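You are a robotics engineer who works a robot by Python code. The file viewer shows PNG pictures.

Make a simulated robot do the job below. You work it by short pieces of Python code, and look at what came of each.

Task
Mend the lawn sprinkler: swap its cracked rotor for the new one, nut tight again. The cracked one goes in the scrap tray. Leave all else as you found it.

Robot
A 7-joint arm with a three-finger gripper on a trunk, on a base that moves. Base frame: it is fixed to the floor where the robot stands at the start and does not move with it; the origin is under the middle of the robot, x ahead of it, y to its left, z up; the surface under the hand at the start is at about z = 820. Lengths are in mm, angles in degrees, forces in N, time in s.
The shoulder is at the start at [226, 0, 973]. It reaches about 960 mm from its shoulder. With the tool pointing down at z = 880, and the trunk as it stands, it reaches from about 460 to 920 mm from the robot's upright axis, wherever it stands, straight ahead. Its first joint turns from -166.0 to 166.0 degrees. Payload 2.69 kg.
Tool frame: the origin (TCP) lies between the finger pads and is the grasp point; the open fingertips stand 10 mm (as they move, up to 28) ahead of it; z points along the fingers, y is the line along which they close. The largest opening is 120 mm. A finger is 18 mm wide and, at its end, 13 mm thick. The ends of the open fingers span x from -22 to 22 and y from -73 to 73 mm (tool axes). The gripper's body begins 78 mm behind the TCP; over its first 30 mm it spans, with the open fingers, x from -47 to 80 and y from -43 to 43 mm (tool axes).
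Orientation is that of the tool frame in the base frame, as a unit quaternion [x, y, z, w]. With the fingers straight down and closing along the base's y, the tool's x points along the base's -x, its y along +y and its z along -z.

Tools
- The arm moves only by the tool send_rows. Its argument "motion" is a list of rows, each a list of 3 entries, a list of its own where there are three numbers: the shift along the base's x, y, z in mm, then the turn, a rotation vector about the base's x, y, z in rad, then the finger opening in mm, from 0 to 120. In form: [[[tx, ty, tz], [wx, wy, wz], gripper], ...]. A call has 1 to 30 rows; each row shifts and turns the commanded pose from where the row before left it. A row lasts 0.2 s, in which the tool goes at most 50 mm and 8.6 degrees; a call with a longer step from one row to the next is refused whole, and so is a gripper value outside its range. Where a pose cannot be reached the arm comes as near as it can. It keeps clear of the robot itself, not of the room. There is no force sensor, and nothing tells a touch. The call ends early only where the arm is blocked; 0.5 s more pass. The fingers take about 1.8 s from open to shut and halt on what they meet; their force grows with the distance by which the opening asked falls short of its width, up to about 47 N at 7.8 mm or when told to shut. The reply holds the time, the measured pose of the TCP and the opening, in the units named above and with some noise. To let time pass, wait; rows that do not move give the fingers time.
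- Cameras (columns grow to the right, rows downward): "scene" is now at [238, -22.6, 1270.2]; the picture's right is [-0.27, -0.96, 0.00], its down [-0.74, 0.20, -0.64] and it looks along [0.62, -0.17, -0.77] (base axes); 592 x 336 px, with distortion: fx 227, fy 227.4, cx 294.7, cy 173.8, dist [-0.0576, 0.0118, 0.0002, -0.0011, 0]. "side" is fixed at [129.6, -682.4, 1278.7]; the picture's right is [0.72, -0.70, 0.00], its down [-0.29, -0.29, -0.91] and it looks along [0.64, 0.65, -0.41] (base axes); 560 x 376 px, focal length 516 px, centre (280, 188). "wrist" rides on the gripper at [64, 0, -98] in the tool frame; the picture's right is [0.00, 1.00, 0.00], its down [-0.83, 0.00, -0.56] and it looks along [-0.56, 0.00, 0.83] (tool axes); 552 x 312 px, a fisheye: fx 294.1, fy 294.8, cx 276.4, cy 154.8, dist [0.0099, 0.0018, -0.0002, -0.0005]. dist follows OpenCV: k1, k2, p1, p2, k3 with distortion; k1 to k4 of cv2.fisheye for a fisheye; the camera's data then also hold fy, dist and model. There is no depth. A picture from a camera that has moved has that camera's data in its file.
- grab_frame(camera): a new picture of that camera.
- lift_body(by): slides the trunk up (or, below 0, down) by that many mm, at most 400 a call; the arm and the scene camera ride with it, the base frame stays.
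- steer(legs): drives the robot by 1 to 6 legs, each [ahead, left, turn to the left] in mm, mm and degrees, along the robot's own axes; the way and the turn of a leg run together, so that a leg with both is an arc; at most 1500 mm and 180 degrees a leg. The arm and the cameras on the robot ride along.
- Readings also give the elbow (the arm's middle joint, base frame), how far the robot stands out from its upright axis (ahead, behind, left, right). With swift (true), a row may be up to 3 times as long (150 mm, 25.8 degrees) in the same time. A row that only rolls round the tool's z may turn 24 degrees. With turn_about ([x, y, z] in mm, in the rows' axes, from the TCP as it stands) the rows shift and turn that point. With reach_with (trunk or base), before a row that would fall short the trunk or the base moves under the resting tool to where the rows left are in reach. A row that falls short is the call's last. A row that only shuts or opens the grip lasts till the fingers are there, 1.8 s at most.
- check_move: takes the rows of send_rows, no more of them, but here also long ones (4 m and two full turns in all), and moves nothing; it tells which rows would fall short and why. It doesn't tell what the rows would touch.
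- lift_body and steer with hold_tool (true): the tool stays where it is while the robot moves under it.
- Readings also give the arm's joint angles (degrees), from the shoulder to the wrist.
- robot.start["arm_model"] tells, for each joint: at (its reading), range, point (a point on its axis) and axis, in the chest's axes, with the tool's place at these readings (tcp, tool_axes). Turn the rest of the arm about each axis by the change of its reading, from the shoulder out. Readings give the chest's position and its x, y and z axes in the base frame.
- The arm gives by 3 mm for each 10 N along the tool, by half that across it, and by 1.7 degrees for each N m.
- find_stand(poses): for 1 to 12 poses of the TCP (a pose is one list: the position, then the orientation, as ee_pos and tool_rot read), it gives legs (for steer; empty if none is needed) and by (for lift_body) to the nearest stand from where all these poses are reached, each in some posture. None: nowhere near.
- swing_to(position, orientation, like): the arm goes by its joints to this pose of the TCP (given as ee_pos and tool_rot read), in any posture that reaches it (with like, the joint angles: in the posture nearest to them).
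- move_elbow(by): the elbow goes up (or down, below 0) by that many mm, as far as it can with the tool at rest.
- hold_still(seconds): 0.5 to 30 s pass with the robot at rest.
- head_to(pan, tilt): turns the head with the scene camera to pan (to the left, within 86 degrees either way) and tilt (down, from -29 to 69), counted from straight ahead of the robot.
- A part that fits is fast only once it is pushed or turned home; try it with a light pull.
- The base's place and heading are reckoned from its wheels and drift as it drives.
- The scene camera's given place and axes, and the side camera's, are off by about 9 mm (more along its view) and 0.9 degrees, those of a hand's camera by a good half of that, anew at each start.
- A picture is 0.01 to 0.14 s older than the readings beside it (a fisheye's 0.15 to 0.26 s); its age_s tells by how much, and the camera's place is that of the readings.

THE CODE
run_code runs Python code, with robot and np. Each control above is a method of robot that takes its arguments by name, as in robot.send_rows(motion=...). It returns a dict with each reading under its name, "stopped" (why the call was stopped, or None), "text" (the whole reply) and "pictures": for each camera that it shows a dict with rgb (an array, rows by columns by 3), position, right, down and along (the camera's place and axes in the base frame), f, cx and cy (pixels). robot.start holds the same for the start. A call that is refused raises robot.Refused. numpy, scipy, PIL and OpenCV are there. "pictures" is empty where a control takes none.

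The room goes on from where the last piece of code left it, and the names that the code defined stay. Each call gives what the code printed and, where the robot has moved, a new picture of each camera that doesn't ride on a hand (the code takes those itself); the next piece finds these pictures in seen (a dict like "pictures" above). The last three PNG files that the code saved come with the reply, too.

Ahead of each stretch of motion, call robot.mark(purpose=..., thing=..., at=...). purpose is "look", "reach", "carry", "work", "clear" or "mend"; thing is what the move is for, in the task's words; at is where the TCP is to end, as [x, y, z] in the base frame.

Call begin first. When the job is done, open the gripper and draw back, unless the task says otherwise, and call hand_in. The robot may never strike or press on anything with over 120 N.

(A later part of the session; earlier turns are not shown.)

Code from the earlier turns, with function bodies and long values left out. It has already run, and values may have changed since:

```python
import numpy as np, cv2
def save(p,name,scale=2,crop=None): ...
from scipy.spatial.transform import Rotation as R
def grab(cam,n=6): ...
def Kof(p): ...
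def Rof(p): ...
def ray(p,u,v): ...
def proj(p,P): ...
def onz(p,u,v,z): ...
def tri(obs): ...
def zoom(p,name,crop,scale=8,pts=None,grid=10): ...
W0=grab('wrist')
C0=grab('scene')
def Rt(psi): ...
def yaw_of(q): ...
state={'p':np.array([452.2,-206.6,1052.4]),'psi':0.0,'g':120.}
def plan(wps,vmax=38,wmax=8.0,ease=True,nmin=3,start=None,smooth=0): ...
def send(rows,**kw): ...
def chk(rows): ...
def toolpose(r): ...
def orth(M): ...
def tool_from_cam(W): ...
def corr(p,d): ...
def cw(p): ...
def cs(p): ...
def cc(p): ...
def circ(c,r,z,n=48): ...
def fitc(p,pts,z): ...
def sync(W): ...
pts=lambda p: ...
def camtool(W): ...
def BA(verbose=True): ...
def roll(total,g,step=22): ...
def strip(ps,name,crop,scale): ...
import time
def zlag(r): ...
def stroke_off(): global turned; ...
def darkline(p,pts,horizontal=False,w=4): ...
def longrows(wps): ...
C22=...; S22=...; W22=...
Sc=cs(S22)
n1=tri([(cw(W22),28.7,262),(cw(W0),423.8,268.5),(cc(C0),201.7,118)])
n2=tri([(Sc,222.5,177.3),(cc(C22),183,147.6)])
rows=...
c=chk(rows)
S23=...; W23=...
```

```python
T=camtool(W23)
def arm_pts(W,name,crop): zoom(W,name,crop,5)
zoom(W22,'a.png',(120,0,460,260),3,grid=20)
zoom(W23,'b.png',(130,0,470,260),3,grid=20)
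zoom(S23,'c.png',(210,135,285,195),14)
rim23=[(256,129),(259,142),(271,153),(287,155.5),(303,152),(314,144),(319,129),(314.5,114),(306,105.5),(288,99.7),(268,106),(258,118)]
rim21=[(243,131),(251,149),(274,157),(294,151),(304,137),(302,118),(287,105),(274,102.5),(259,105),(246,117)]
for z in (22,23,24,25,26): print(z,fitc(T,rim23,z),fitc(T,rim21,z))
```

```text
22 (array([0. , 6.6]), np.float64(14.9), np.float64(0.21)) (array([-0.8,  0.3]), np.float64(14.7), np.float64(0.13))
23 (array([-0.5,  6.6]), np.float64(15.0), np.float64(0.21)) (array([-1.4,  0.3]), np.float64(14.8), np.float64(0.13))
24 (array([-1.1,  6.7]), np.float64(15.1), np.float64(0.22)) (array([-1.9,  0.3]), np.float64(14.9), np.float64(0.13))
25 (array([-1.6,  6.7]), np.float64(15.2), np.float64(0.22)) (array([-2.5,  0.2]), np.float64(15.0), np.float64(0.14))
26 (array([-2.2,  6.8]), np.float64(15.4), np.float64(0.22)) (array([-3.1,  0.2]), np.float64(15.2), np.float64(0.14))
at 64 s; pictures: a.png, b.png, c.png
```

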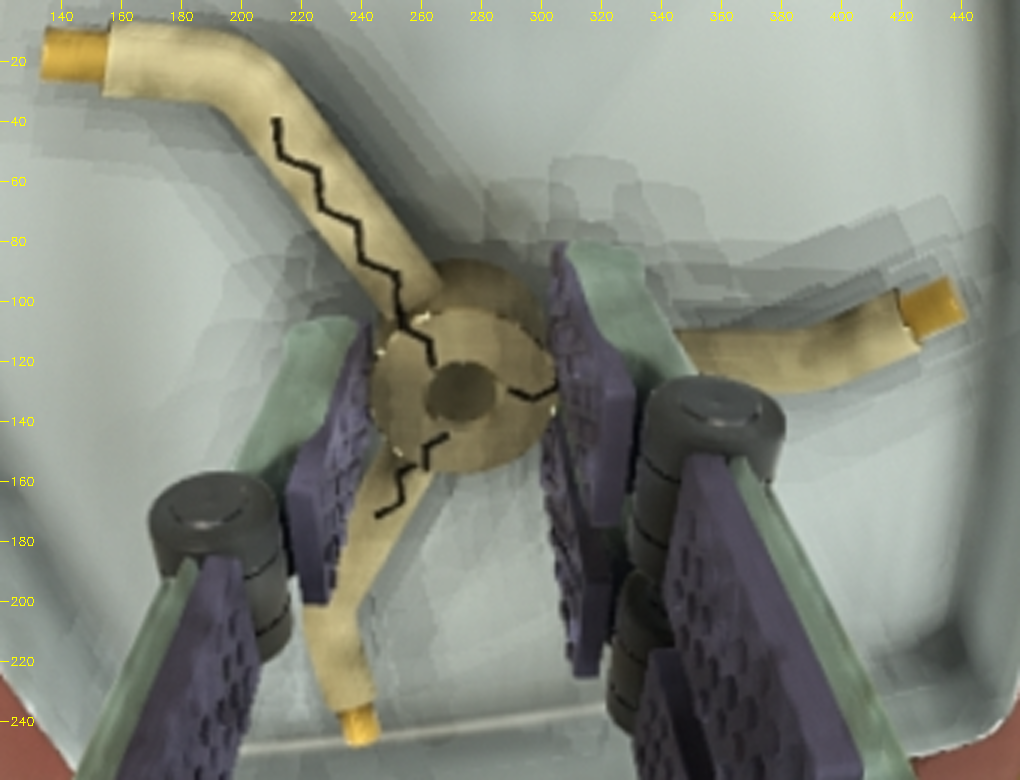

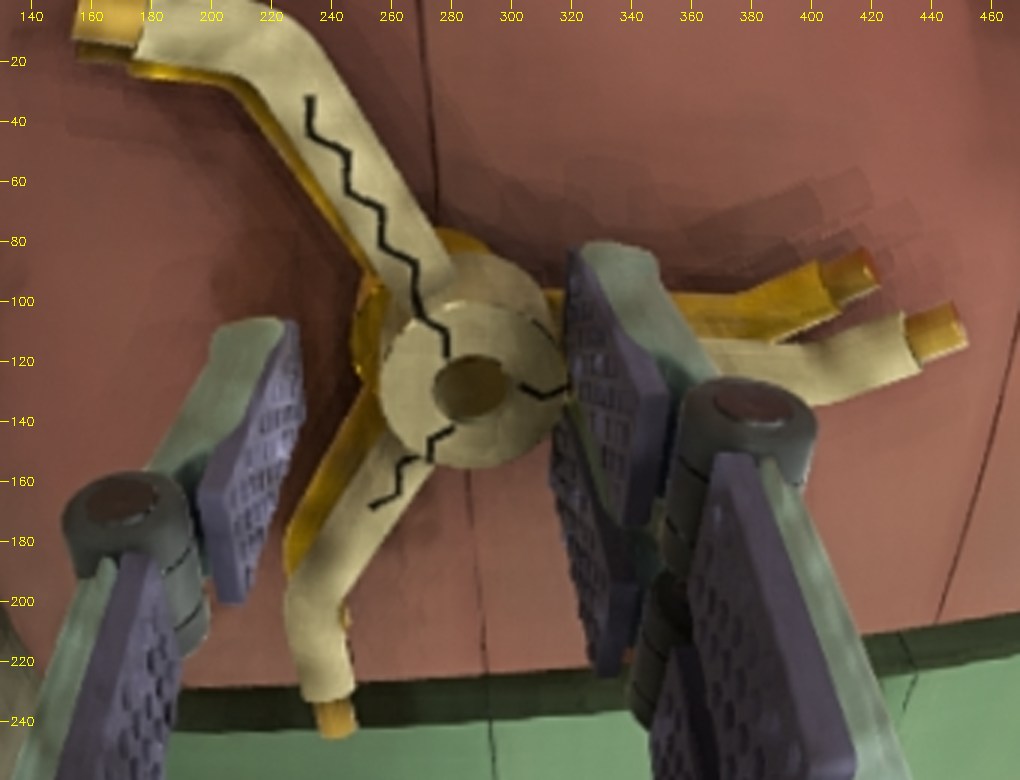

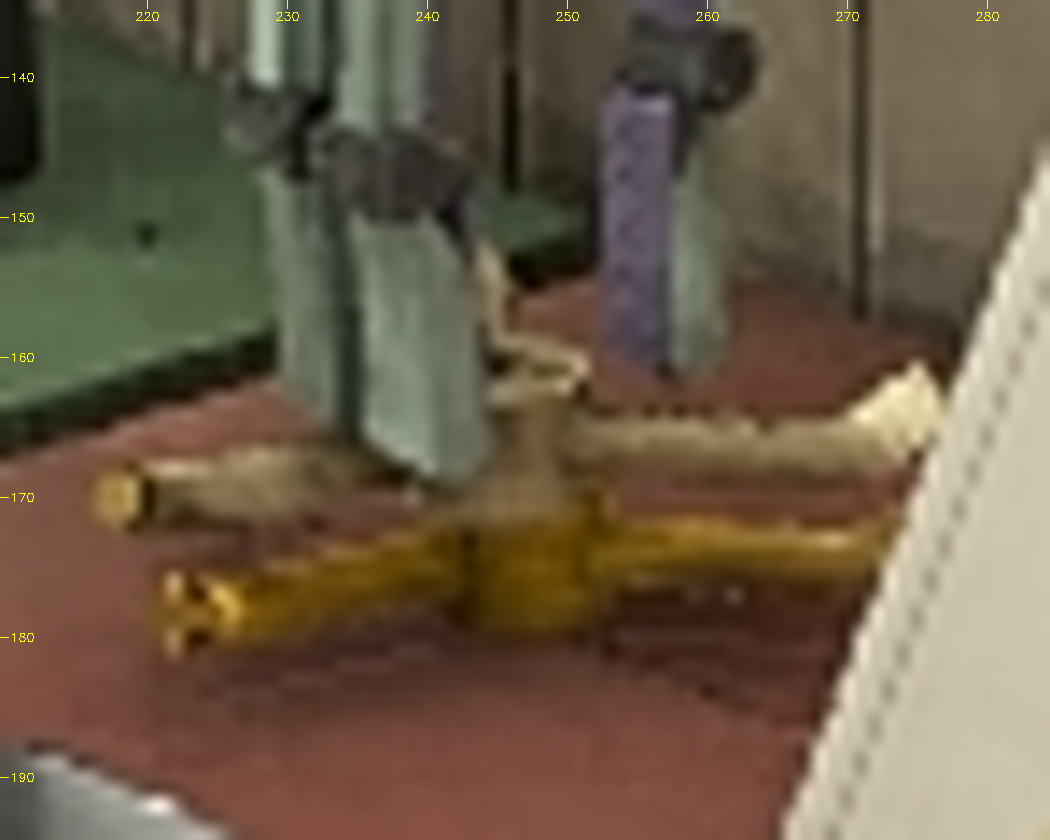

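```python
robot.mark(purpose='mend',thing='cracked rotor',at=[590,20,868])
r24=send([[[0,0,2.0],[0,0,0],40],[[0,0,0],[0,0,0],0]])
if 26<r24['gripper_width']<32:
    rows=plan([([826.5,160.6,928],84.3,0),([590,20,932],84.3,0),([590,20,873],84.3,0)],vmax=34,smooth=0.8)+[[[0,0,-4.5],[0,0,0],0]]
    c=chk(rows)
    print(np.round(state['p']+np.cumsum([x[0] for x in rows],0),0))
    if 'every row' in c['text']:
        r25=send(rows)
        lag,W25=zlag(r25); sync(W25)
        S25=grab('side',6);C25=grab('scene',4)
        save(W25,'a.png',2)
        zoom(S25,'b.png',(100,110,300,300),6)
```

```text
t 65.5 stop None pos [827.1, 159.6, 885.1] yaw 84.2 zaxis [ 0.003  0.003 -1.   ] g 28.6 q [-49.1, 101.9, 83.7, 67.0, 81.6, 100.3, 76.4] | cmd [826.5 160.6 884. ] 84.3
15 every row is in reach
[[826. 161. 895.]
 [824. 159. 916.]
 [807. 149. 928.]
 [781. 134. 929.]
 [755. 118. 929.]
 [728. 102. 930.]
 [702.  86. 930.]
 [675.  71. 931.]
 [649.  55. 931.]
 [623.  39. 931.]
 [600.  26. 928.]
 [590.  20. 908.]
 [590.  20. 884.]
 [590.  20. 873.]
 [590.  20. 868.]]
t 69.0 stop None pos [591.4, 19.2, 868.1] yaw 84.2 zaxis [ 0.003  0.003 -1.   ] g 28.6 q [-68.8, 103.1, 74.3, 126.5, 70.3, 94.6, 35.5] | cmd [590.   20.  868.5] 84.3
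turned 1476 z 868.1 lag 0.4
tool [590.   19.  868.2] z [ 0.0017  0.0028 -1.    ] yaw 84.3
at 69 s; pictures: scene, side, a.png, b.png
```

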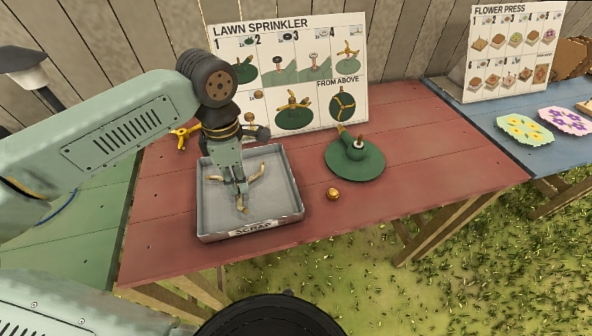

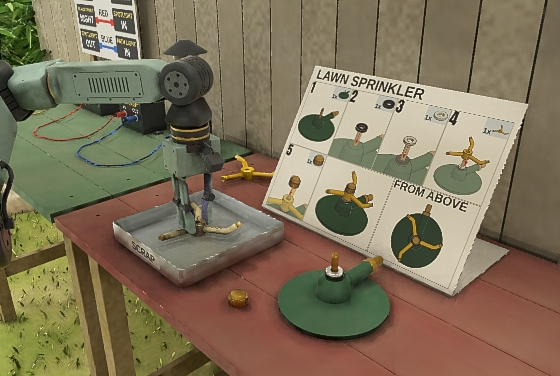

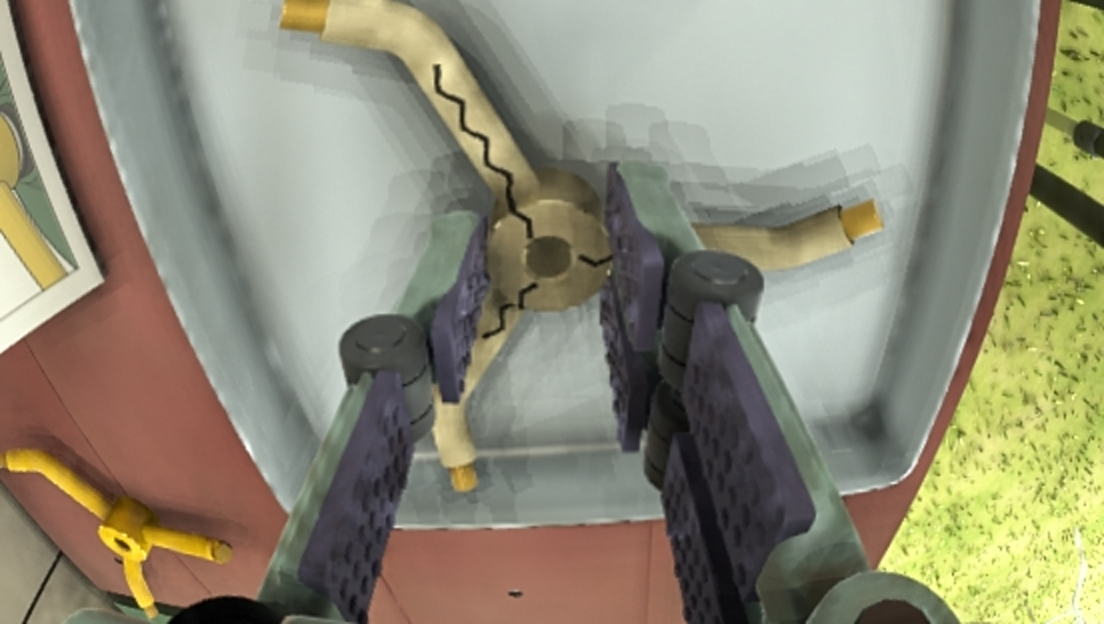

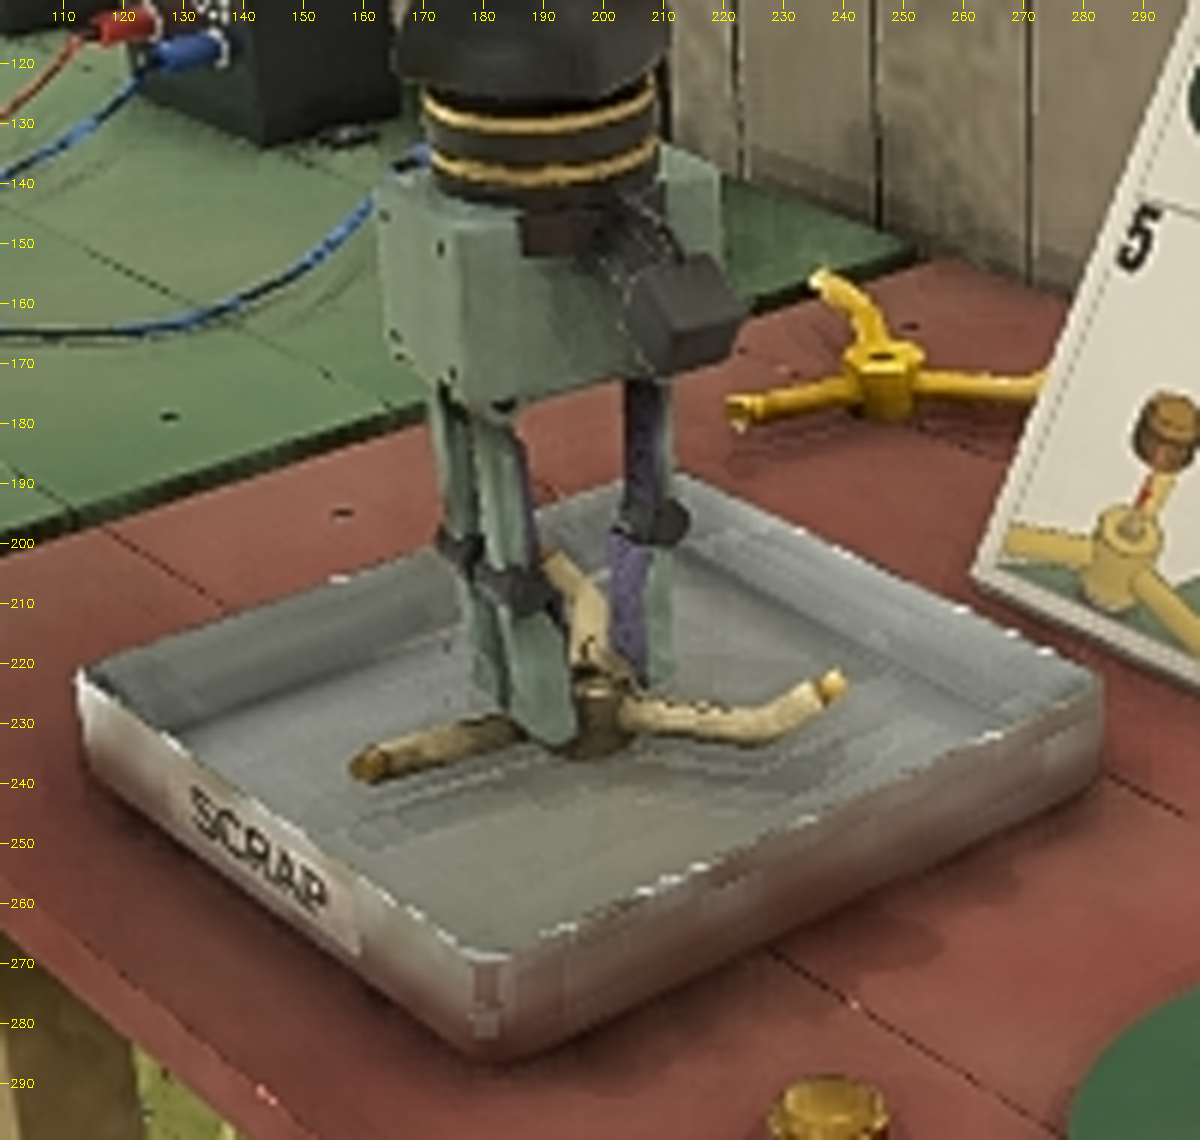

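```python
r26=send([[[0,0,0],[0,0,0],52]])
time.sleep(0.3)
W26=grab('wrist',3);S26=grab('side',4)
sync(W26)
save(W26,'a.png',2)
strip([S25,S26],'b.png',(150,190,250,250),6)
Tw=cw(W25)
print('nozzle tip',onz(Tw,232,244,849).round(1),'wall top',onz(Tw,232,263.5,854).round(1),'wall foot',[onz(Tw,240,227.5,z).round(1) for z in (821,823,825)])
```

```text
t 70.1 stop None pos [591.3, 19.3, 867.9] yaw 84.2 zaxis [ 0.004  0.004 -1.   ] g 51.7 q [-68.8, 103.1, 74.3, 126.5, 70.3, 94.6, 35.5] | cmd [590.   20.  868.5] 84.3
tool [590.   19.  868.1] z [ 0.002   0.0026 -1.    ] yaw 84.3
nozzle tip [624.   96.1 849. ] wall top [626.4 110.5 854. ] wall foot [array([624.1, 111.4, 821. ]), array([623.5, 109.2, 823. ]), array([622.9, 107. , 825. ])]
at 70 s; pictures: scene, side, a.png, b.png
```

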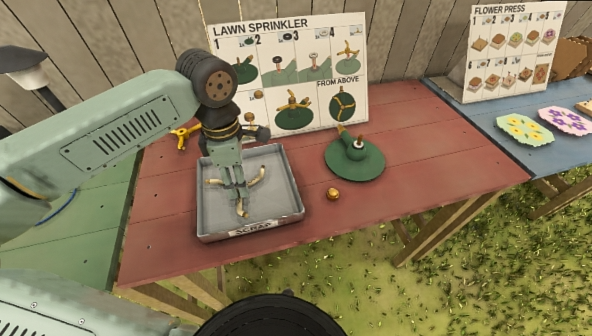

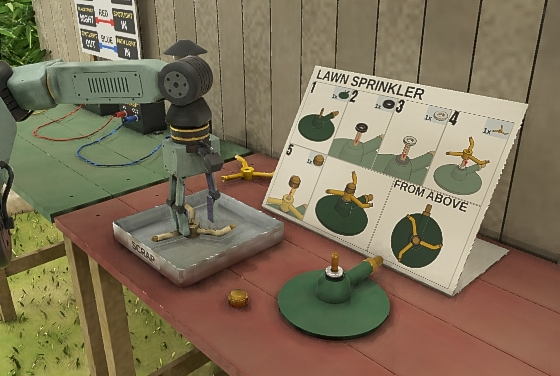

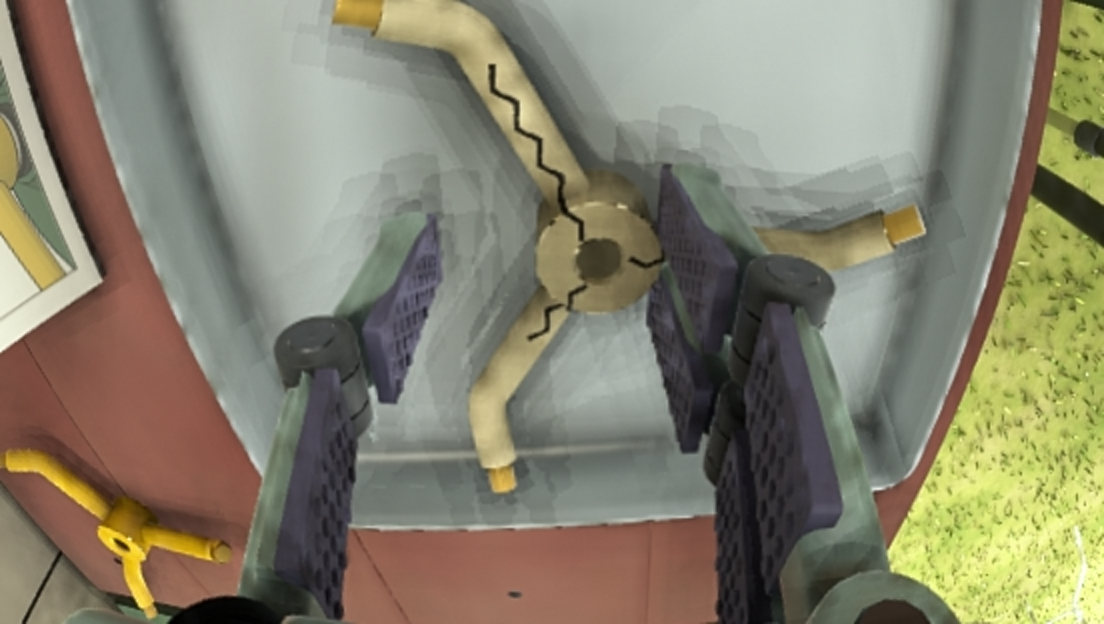

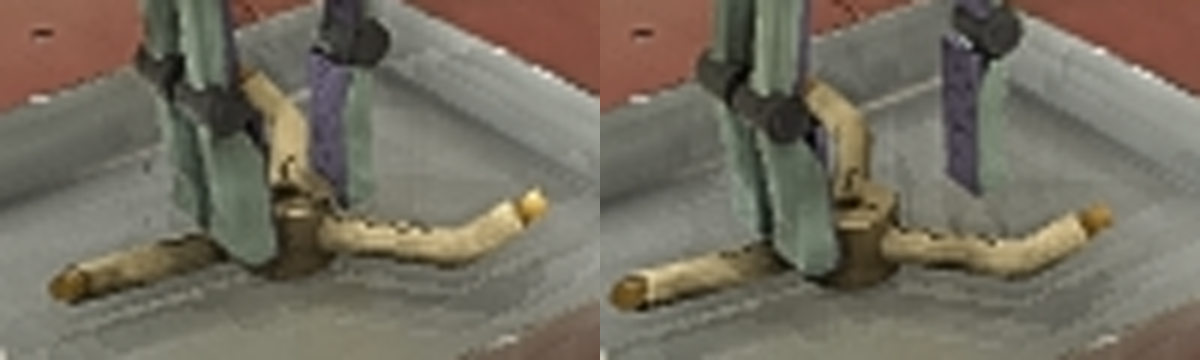

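```python
r27=send([[[0,d,0],[0,0,0],52] for d in (6,6,4,4,3)])
time.sleep(0.3)
W27=grab('wrist',3);S27=grab('side',4)
sync(W27)
save(W27,'a.png',2)
strip([S26,S27],'b.png',(105,175,290,295),3)
```

```text
t 71.4 stop None pos [590.3, 42.7, 869.2] yaw 84.2 zaxis [ 0.004  0.004 -1.   ] g 51.7 q [-72.0, 102.2, 73.8, 126.0, 70.7, 95.6, 39.1] | cmd [590.   43.  868.5] 84.3
tool [591.   43.1 870.6] z [ 0.0012  0.001  -1.    ] yaw 84.4
at 71 s; pictures: scene, side, a.png, b.png
```

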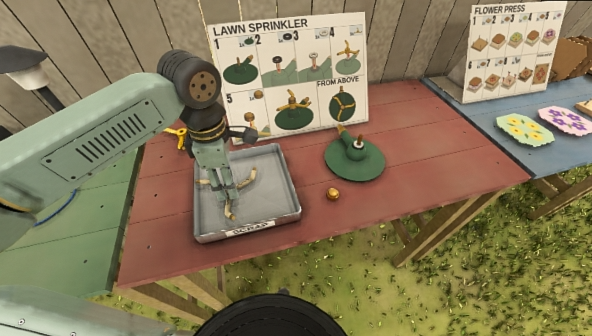

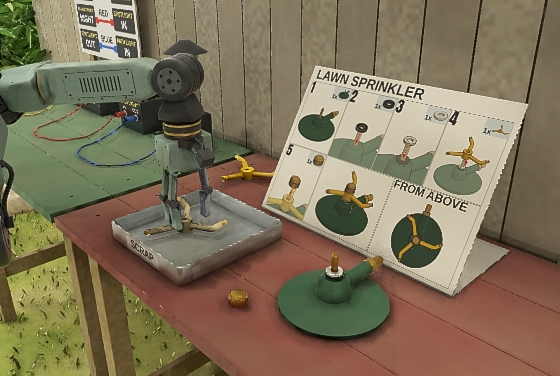

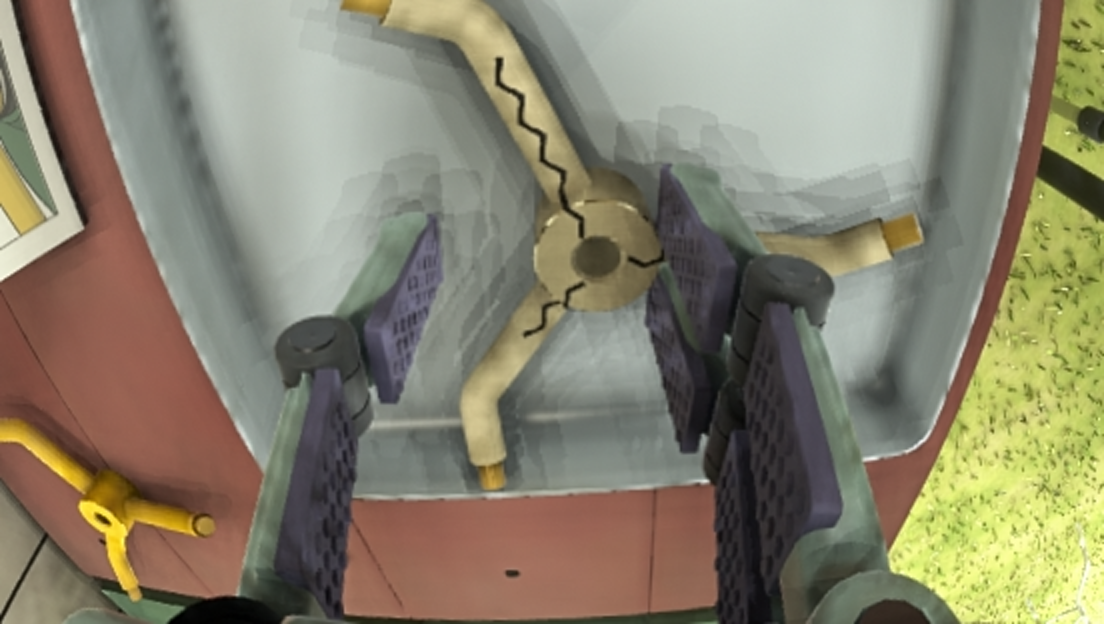

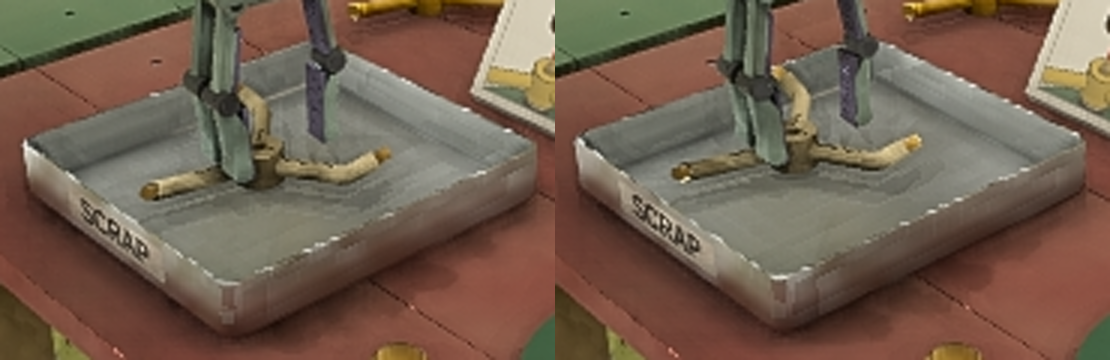

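```python
ytool=np.array([-np.sin(np.radians(84.3)),np.cos(np.radians(84.3)),0])
piv=36*ytool+np.array([0,0,-32.5])
def leanrows(sgn):
    return [[[0,-0.6,dz],list(map(float,ytool*np.radians(a*sgn))),52] for a,dz in ((2.5,-0.8),(4,-0.7),(4,0),(4,0),(3.5,0))]
for sgn in (1,-1):
    print(sgn,robot.check_move(motion=leanrows(sgn),turn_about=piv.tolist())['text'])
print(R.from_rotvec(ytool*0.3).apply([0,0,1]))
```

```text
1 every row is in reach
-1 every row is in reach
[0.02935099 0.29405903 0.95533649]
at 71 s; pictures: scene, side
```

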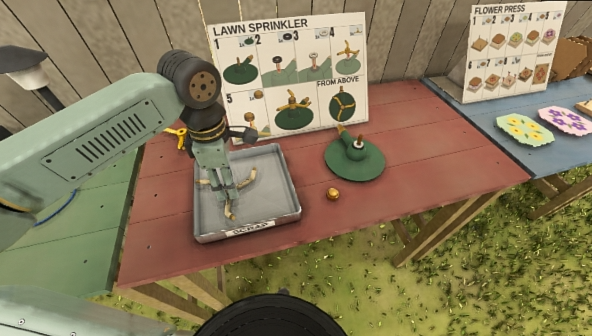

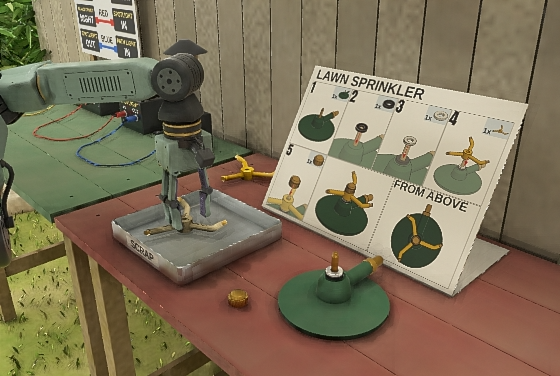

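```python
rows=leanrows(1)
r28=robot.send_rows(motion=rows,turn_about=piv.tolist())
LEAN=np.radians(18)
state['p']=state['p']+piv+np.sum([x[0] for x in rows],0)-R.from_rotvec(ytool*LEAN).apply(piv)
print(r28['text'],state)
time.sleep(0.3)
W28=grab('wrist',3);S28=grab('side',4)
sync(W28)
save(W28,'a.png',2)
strip([S27,S28],'b.png',(140,185,240,250),6)
```

```text
time_s: 72.7
ee_pos: [593.1, 50.8, 866.3]
tool_rot: [-0.663, 0.733, -0.104, -0.116]
gripper_width: 51.8
joint angles: [-78.3, 91.8, 71.9, 122.0, 64.8, 92.7, 48.3]
elbow: [333.4, 344.1, 995.3]
joints allow a turn about the tool's z of: [130.0, -110.0]
trunk travel left (down, up): [-550.0, 63.0]
robot x, y, heading: [1.6, 0.3, -0.0]
stands out: [652.0, 306.0, 413.0, 306.0]
chest position: [125.5, -0.2, 972.0]
chest axes: [[1.0, 0.0, 0.0004], [0.0, 1.0, -0.0003], [-0.0004, 0.0003, 1.0]]
head pan, tilt: [-15.5, 50.1] {'p': array([590.99747344,  49.99339515, 865.40933678]), 'psi': np.float64(84.3), 'g': 52}
tool [592.   51.6 867.2] z [-0.0345 -0.3061 -0.9514] yaw 84.3
at 73 s; pictures: scene, side, a.png, b.png
```

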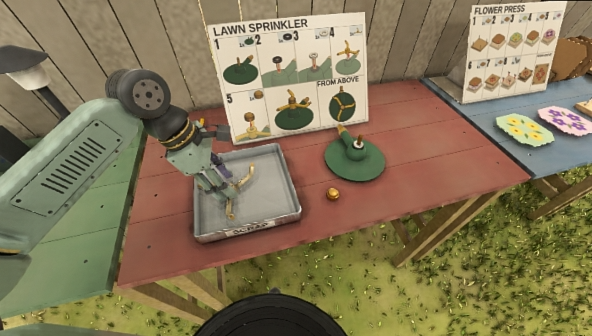

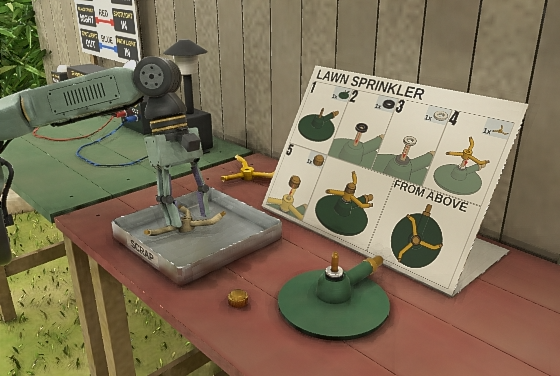

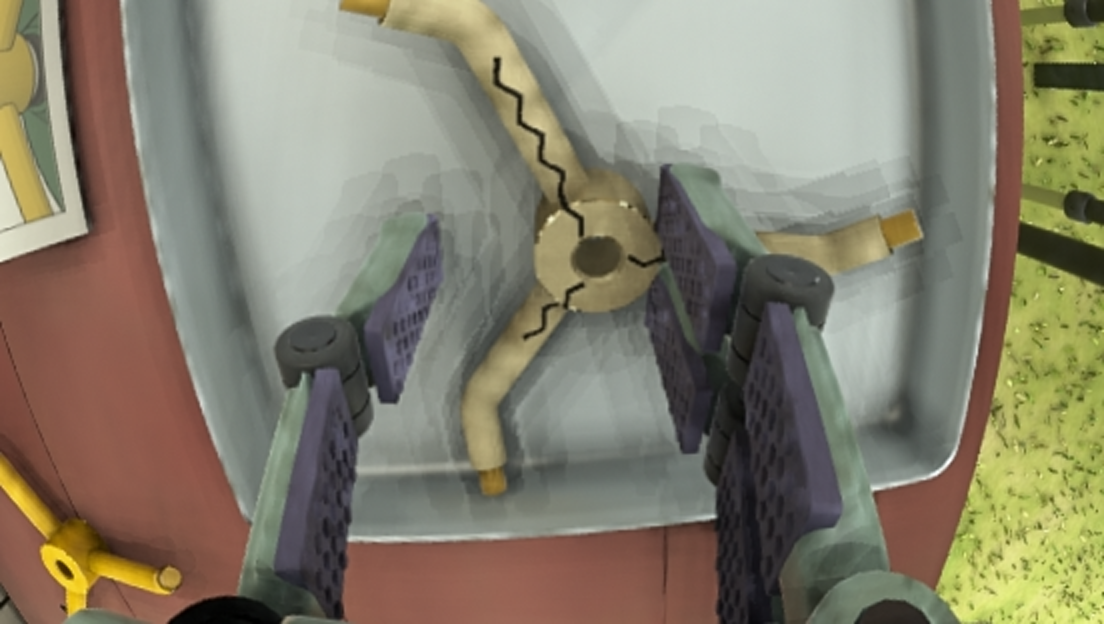

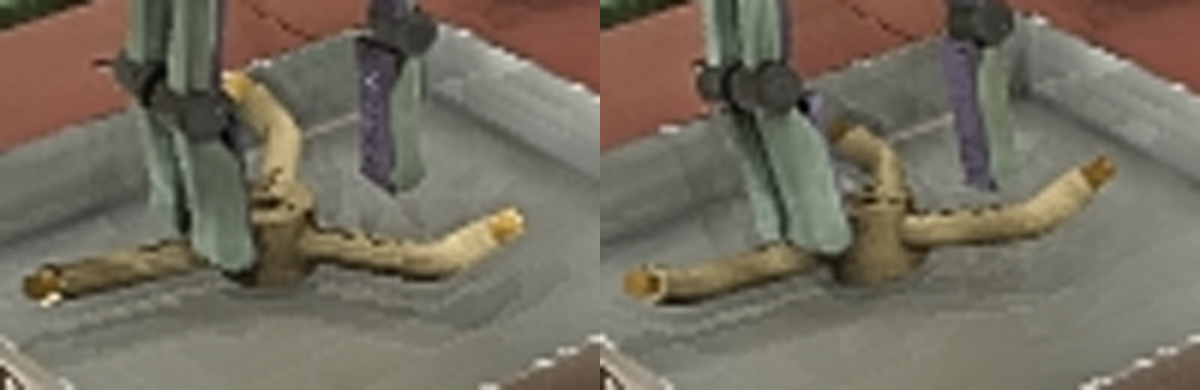

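```python
piv2=R.from_rotvec(ytool*LEAN).apply(piv)
rows=[[[0,0,0],list(map(float,ytool*np.radians(a))),52] for a in (2.5,3,2.5)]
c=robot.check_move(motion=rows,turn_about=piv2.tolist())['text'];print(c)
if 'every row' in c:
    r29=robot.send_rows(motion=rows,turn_about=piv2.tolist())
    state['p']=state['p']+piv2-R.from_rotvec(ytool*np.radians(8)).apply(piv2); LEAN+=np.radians(8)
    print(r29['text'],state)
    time.sleep(0.3)
    W29=grab('wrist',3);S29=grab('side',4)
    sync(W29)
    save(W29,'a.png',2)
    strip([S28,S29],'b.png',(140,185,240,250),6)
```

```text
every row is in reach
time_s: 73.8
ee_pos: [592.3, 54.2, 865.3]
tool_rot: [-0.653, 0.723, -0.152, -0.167]
gripper_width: 51.8
joint angles: [-80.6, 86.9, 71.5, 120.0, 62.0, 91.9, 52.2]
elbow: [317.7, 349.2, 965.2]
joints allow a turn about the tool's z of: [130.0, -120.0]
trunk travel left (down, up): [-550.0, 63.0]
robot x, y, heading: [1.6, 0.3, -0.0]
stands out: [655.0, 306.0, 420.0, 306.0]
chest position: [125.7, -0.5, 971.9]
chest axes: [[1.0, -0.0001, 0.0001], [0.0001, 1.0, 0.0001], [-0.0001, -0.0001, 1.0]]
head pan, tilt: [-15.5, 50.1] {'p': array([591.41501466,  54.17661867, 863.7108065 ]), 'psi': np.float64(84.3), 'g': 52}
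tool [591.2  52.8 865.8] z [-0.0428 -0.4381 -0.8979] yaw 84.3
at 74 s; pictures: scene, side, a.png, b.png
```

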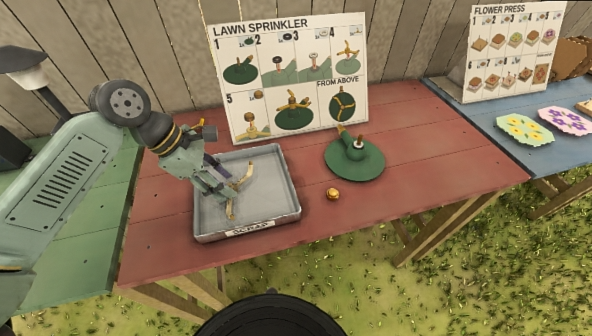

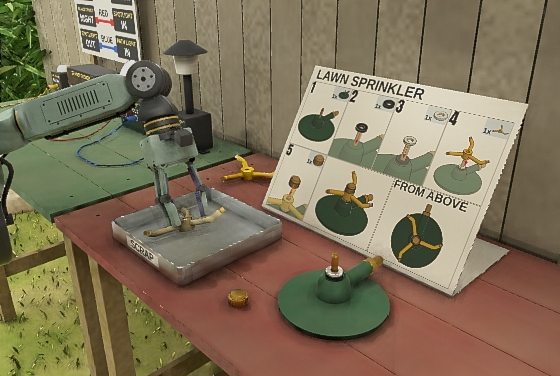

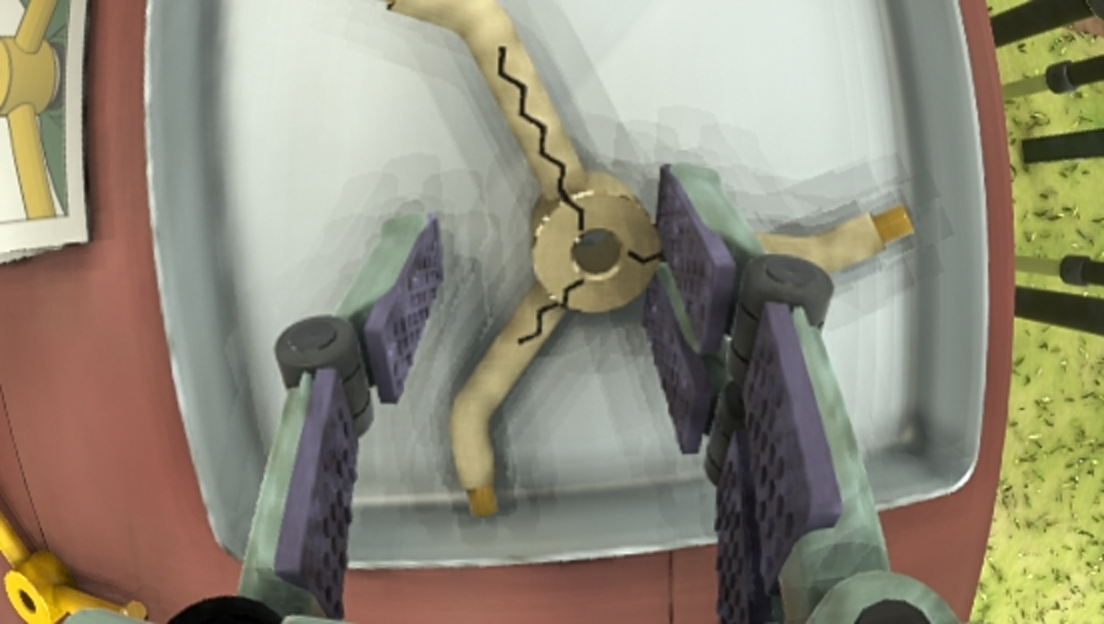

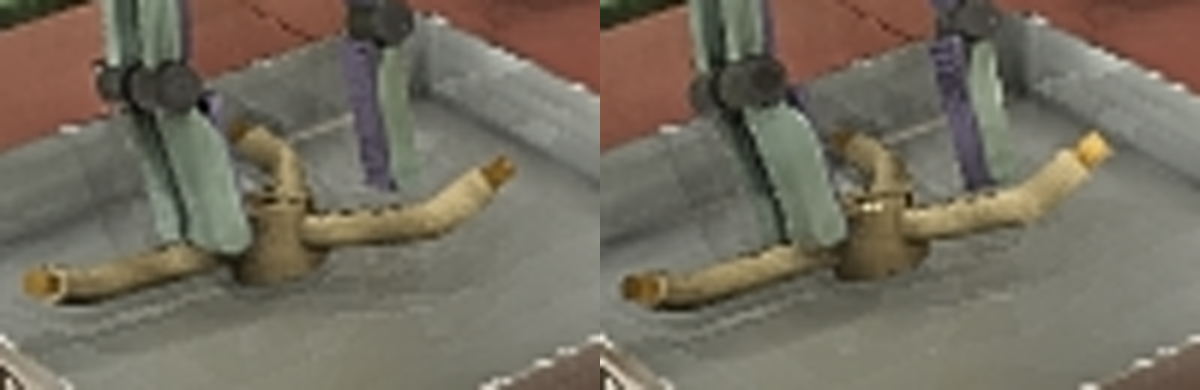

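```python
W29=grab('wrist',8);S29=grab('side',10);C29=grab('scene',8)
strip([W27,W29],'a.png',(255,75,375,185),6)
strip([S27,S28,S29],'b.png',(160,205,205,240),11)
zoom(C29,'c.png',(195,150,275,230),12)
```

```text
at 74 s; pictures: a.png, b.png, c.png
```

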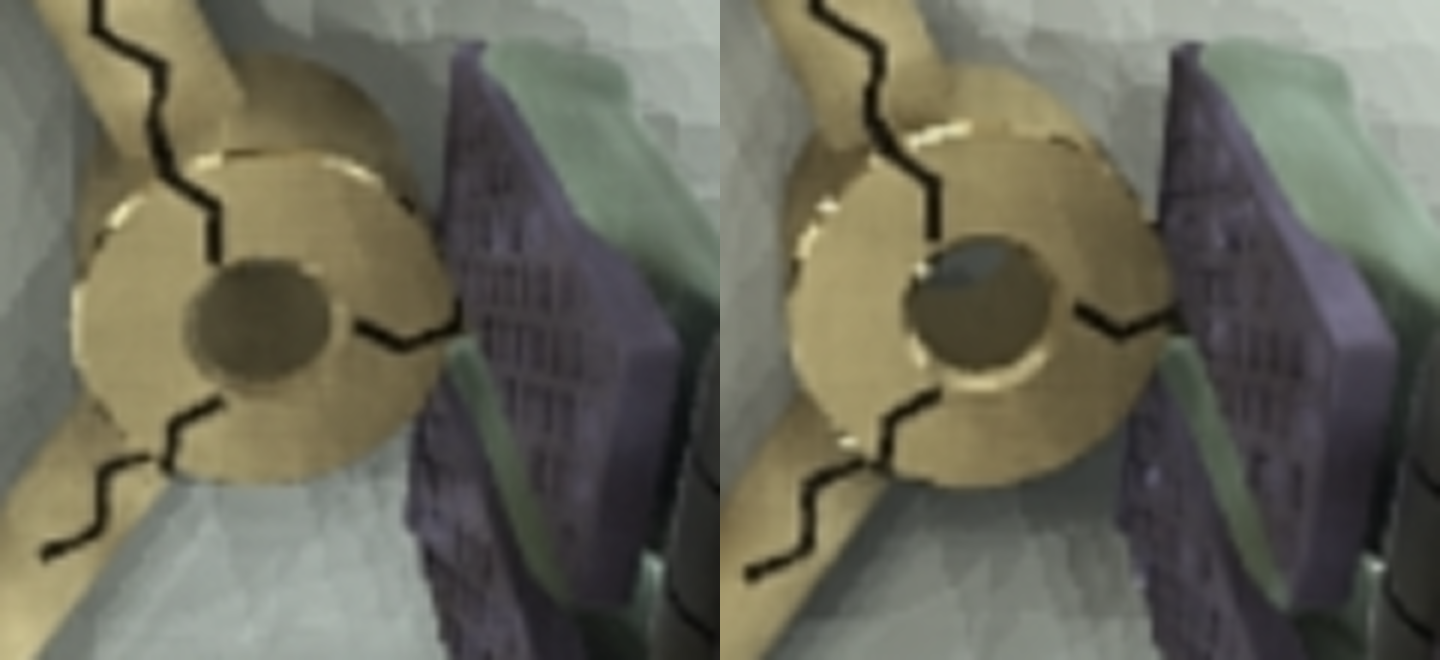

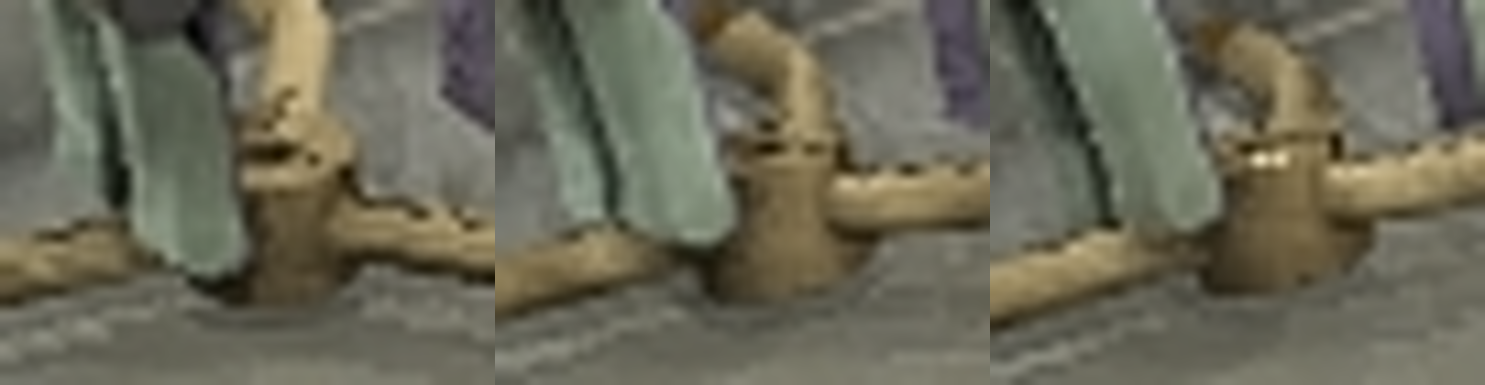

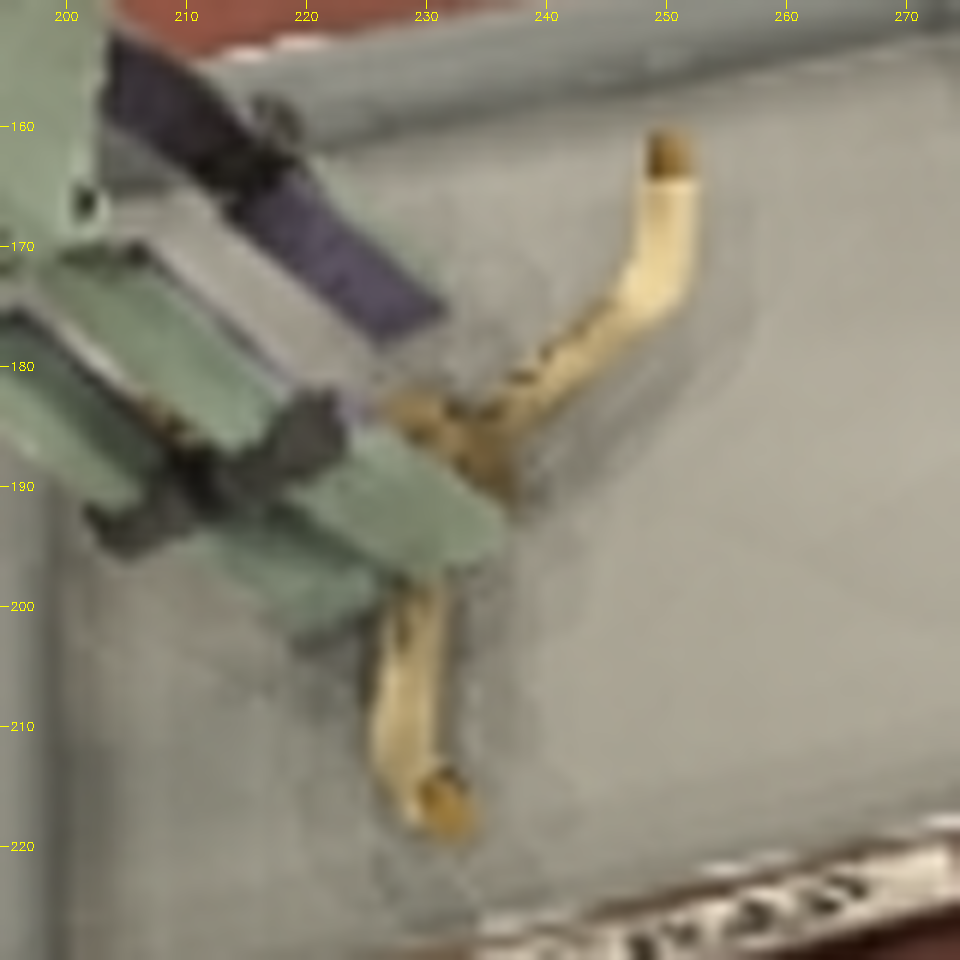

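```python
from scipy.spatial.transform import Slerp
Rcur=R.from_rotvec(ytool*LEAN)*Rt(84.3)
xtool=Rt(84.3).apply([1,0,0])
Qt=np.array([0,39,28.])
def rot_rows(Ra,Rb,Qa,Qb,fr,g):
    sl=Slerp([0,1],R.concatenate([Ra,Rb])); rows=[];prev=0
    for f in fr:
        rows.append([list(map(float,(Qb-Qa)*(f-prev))),list(map(float,(sl(f)*sl(prev).inv()).as_rotvec())),g]); prev=f
    return rows
Qa=state['p']+Rcur.apply(Qt); Qb=np.array([Qa[0]+3,Qa[1]-8,833.5]); print(Qa,Qb)
Rb=R.from_rotvec(xtool*np.radians(30))*Rt(84.3)
rows=rot_rows(Rcur,Rb,Qa,Qb,[.07,.22,.39,.55,.69,.81,.92,1],52)
c=robot.check_move(motion=rows,turn_about=Rcur.apply(Qt).tolist())['text'];print(c)
if 'every row' in c:
    r30=robot.send_rows(motion=rows,turn_about=Rcur.apply(Qt).tolist())
    Rcur=Rb; state['p']=Qb-Rb.apply(Qt)
    print(r30['text'],state)
    time.sleep(0.3)
    W30=grab('wrist',4);S30=grab('side',6)
    sync(W30)
    save(W30,'a.png',2)
    strip([S29,S30],'b.png',(140,185,240,250),6)
```

```text
[551.38875788  45.83638667 838.54457321] [554.38875788  37.83638667 833.5       ]
would fall short: row 8 (row 8: joint 4 at its end (1 is at the shoulder); short by 3.0 mm and 3.0 degrees; the last pose is in reach with the trunk moved by -50.0 mm; with reach_with the robot looks for a place from which the rows are in reach)
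at 74 s; pictures: scene, side
```

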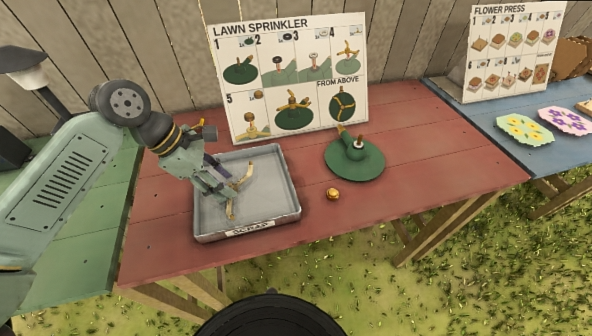

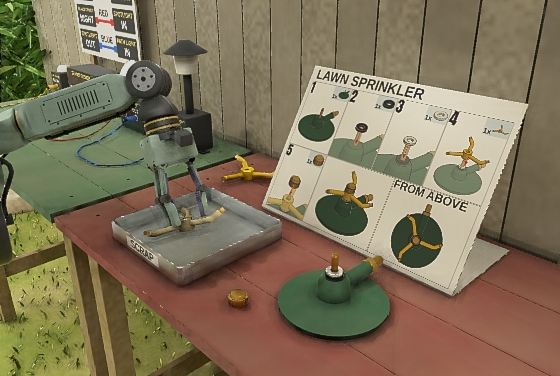

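```python
Qb=np.array([Qa[0]+36,Qa[1]-10,833.5])
rows=rot_rows(Rcur,Rb,Qa,Qb,[.07,.22,.39,.55,.69,.81,.92,1],52)
# do the sideways shift early, while the rotor is off the floor
xs=np.array([.08,.27,.33,.24,.08,0,0,0]); zs=np.array([2.0,1.0,0,-1,-2.5,-2.5,-1.5,-0.54])
for r_,a,z in zip(rows,xs,zs): r_[0]=[float(36*a),float(-10*a),float(z)]
c=robot.check_move(motion=rows,turn_about=Rcur.apply(Qt).tolist())['text'];print(c)
if 'every row' in c:
    r30=robot.send_rows(motion=rows,turn_about=Rcur.apply(Qt).tolist())
    Rcur=Rb; state['p']=Qb-Rb.apply(Qt)
    print(r30['text'],state)
    time.sleep(0.3)
    W30=grab('wrist',4);S30=grab('side',6)
    sync(W30)
    save(W30,'a.png',2)
    strip([S29,S30],'b.png',(140,180,260,250),5)
```

```text
every row is in reach
time_s: 75.7
ee_pos: [606.5, 32.6, 880.4]
tool_rot: [-0.649, 0.716, -0.191, 0.172]
gripper_width: 51.2
joint angles: [-83.0, 97.2, 68.9, 143.8, 93.8, 80.1, 31.4]
elbow: [303.3, 347.2, 1032.3]
joints allow a turn about the tool's z of: [140.0, -200.0]
trunk travel left (down, up): [-550.0, 63.0]
robot x, y, heading: [1.6, 0.3, -0.0]
stands out: [655.0, 306.0, 415.0, 306.0]
chest position: [125.6, 0.2, 973.5]
chest axes: [[1.0, -0.0001, 0.0006], [0.0001, 1.0, 0.0002], [-0.0006, -0.0002, 1.0]]
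head pan, tilt: [-15.5, 50.1] {'p': array([607.06597257,  33.87233954, 877.24871131]), 'psi': np.float64(84.3), 'g': 52}
tool [606.9  32.4 881.5] z [ 0.4953 -0.052  -0.8672] yaw 84.3
at 76 s; pictures: scene, side, a.png, b.png
```

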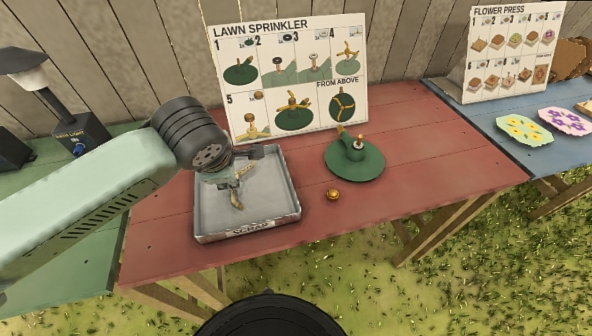

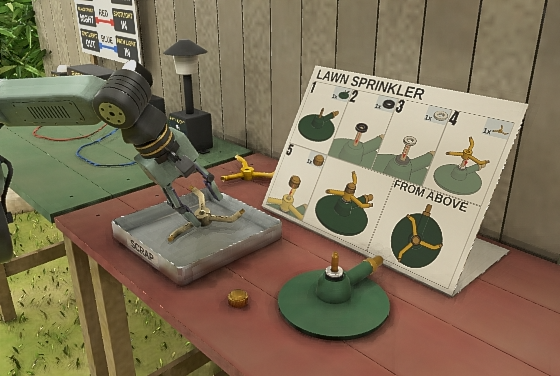

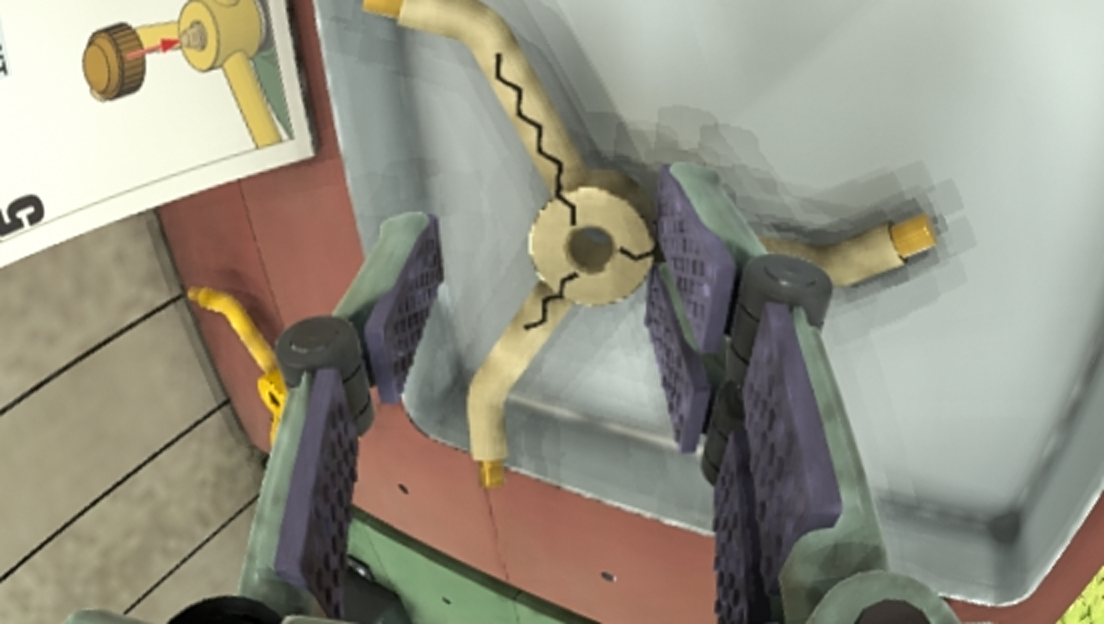

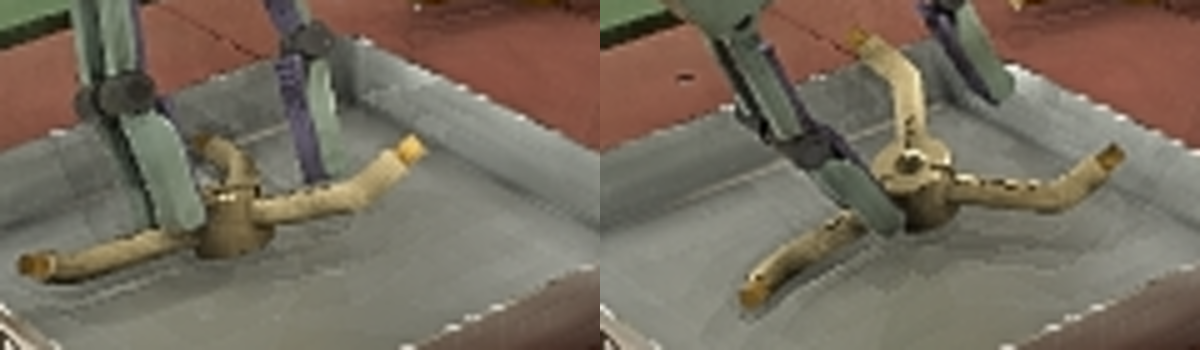

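```python
def s5(x,y): return (140+(x-600)/5-0.4,180+y/5-0.4)
Sc=cs(S30);Wc=cw(W30)
hub=tri([(Wc,295,124),(Sc,*s5(910,163))]);nA=tri([(Wc,456,117),(Sc,*s5(752,293))]);nB=tri([(Wc,245.7,236.5),(Sc,*s5(858,38))]);nC=tri([(Wc,191,2),(Sc,*s5(1110,157))])
print(hub,nA,nB,nC)
n=np.cross(nB[0]-nA[0],nC[0]-nA[0]);n/=np.linalg.norm(n);n*=np.sign(n[2]);print(n,np.degrees(np.arccos(n[2])))
p,M=tool_from_cam(W30); print('hub in tool',M.T@(hub[0]-p),'n',M.T@n)
strip([W29,W30],'a.png',(255,75,375,185),6)
zoom(S30,'b.png',(160,185,225,245),16)
```

```text
(array([611.3,  31.8, 852.4]), [0.2, 0.2]) (array([536.9,  24.5, 830. ]), [0.5, 0.5]) (array([641.4, 106.5, 869.5]), [0.1, 0.1]) (array([655.8, -30.5, 862.4]), [1.1, 1.1])
[-0.29654602 -0.08048738  0.95162085] 17.895069356305203
hub in tool [ 0.06159828 10.60113631 27.43805865] n [ 0.11256293 -0.22471938 -0.9679002 ]
at 76 s; pictures: a.png, b.png
```

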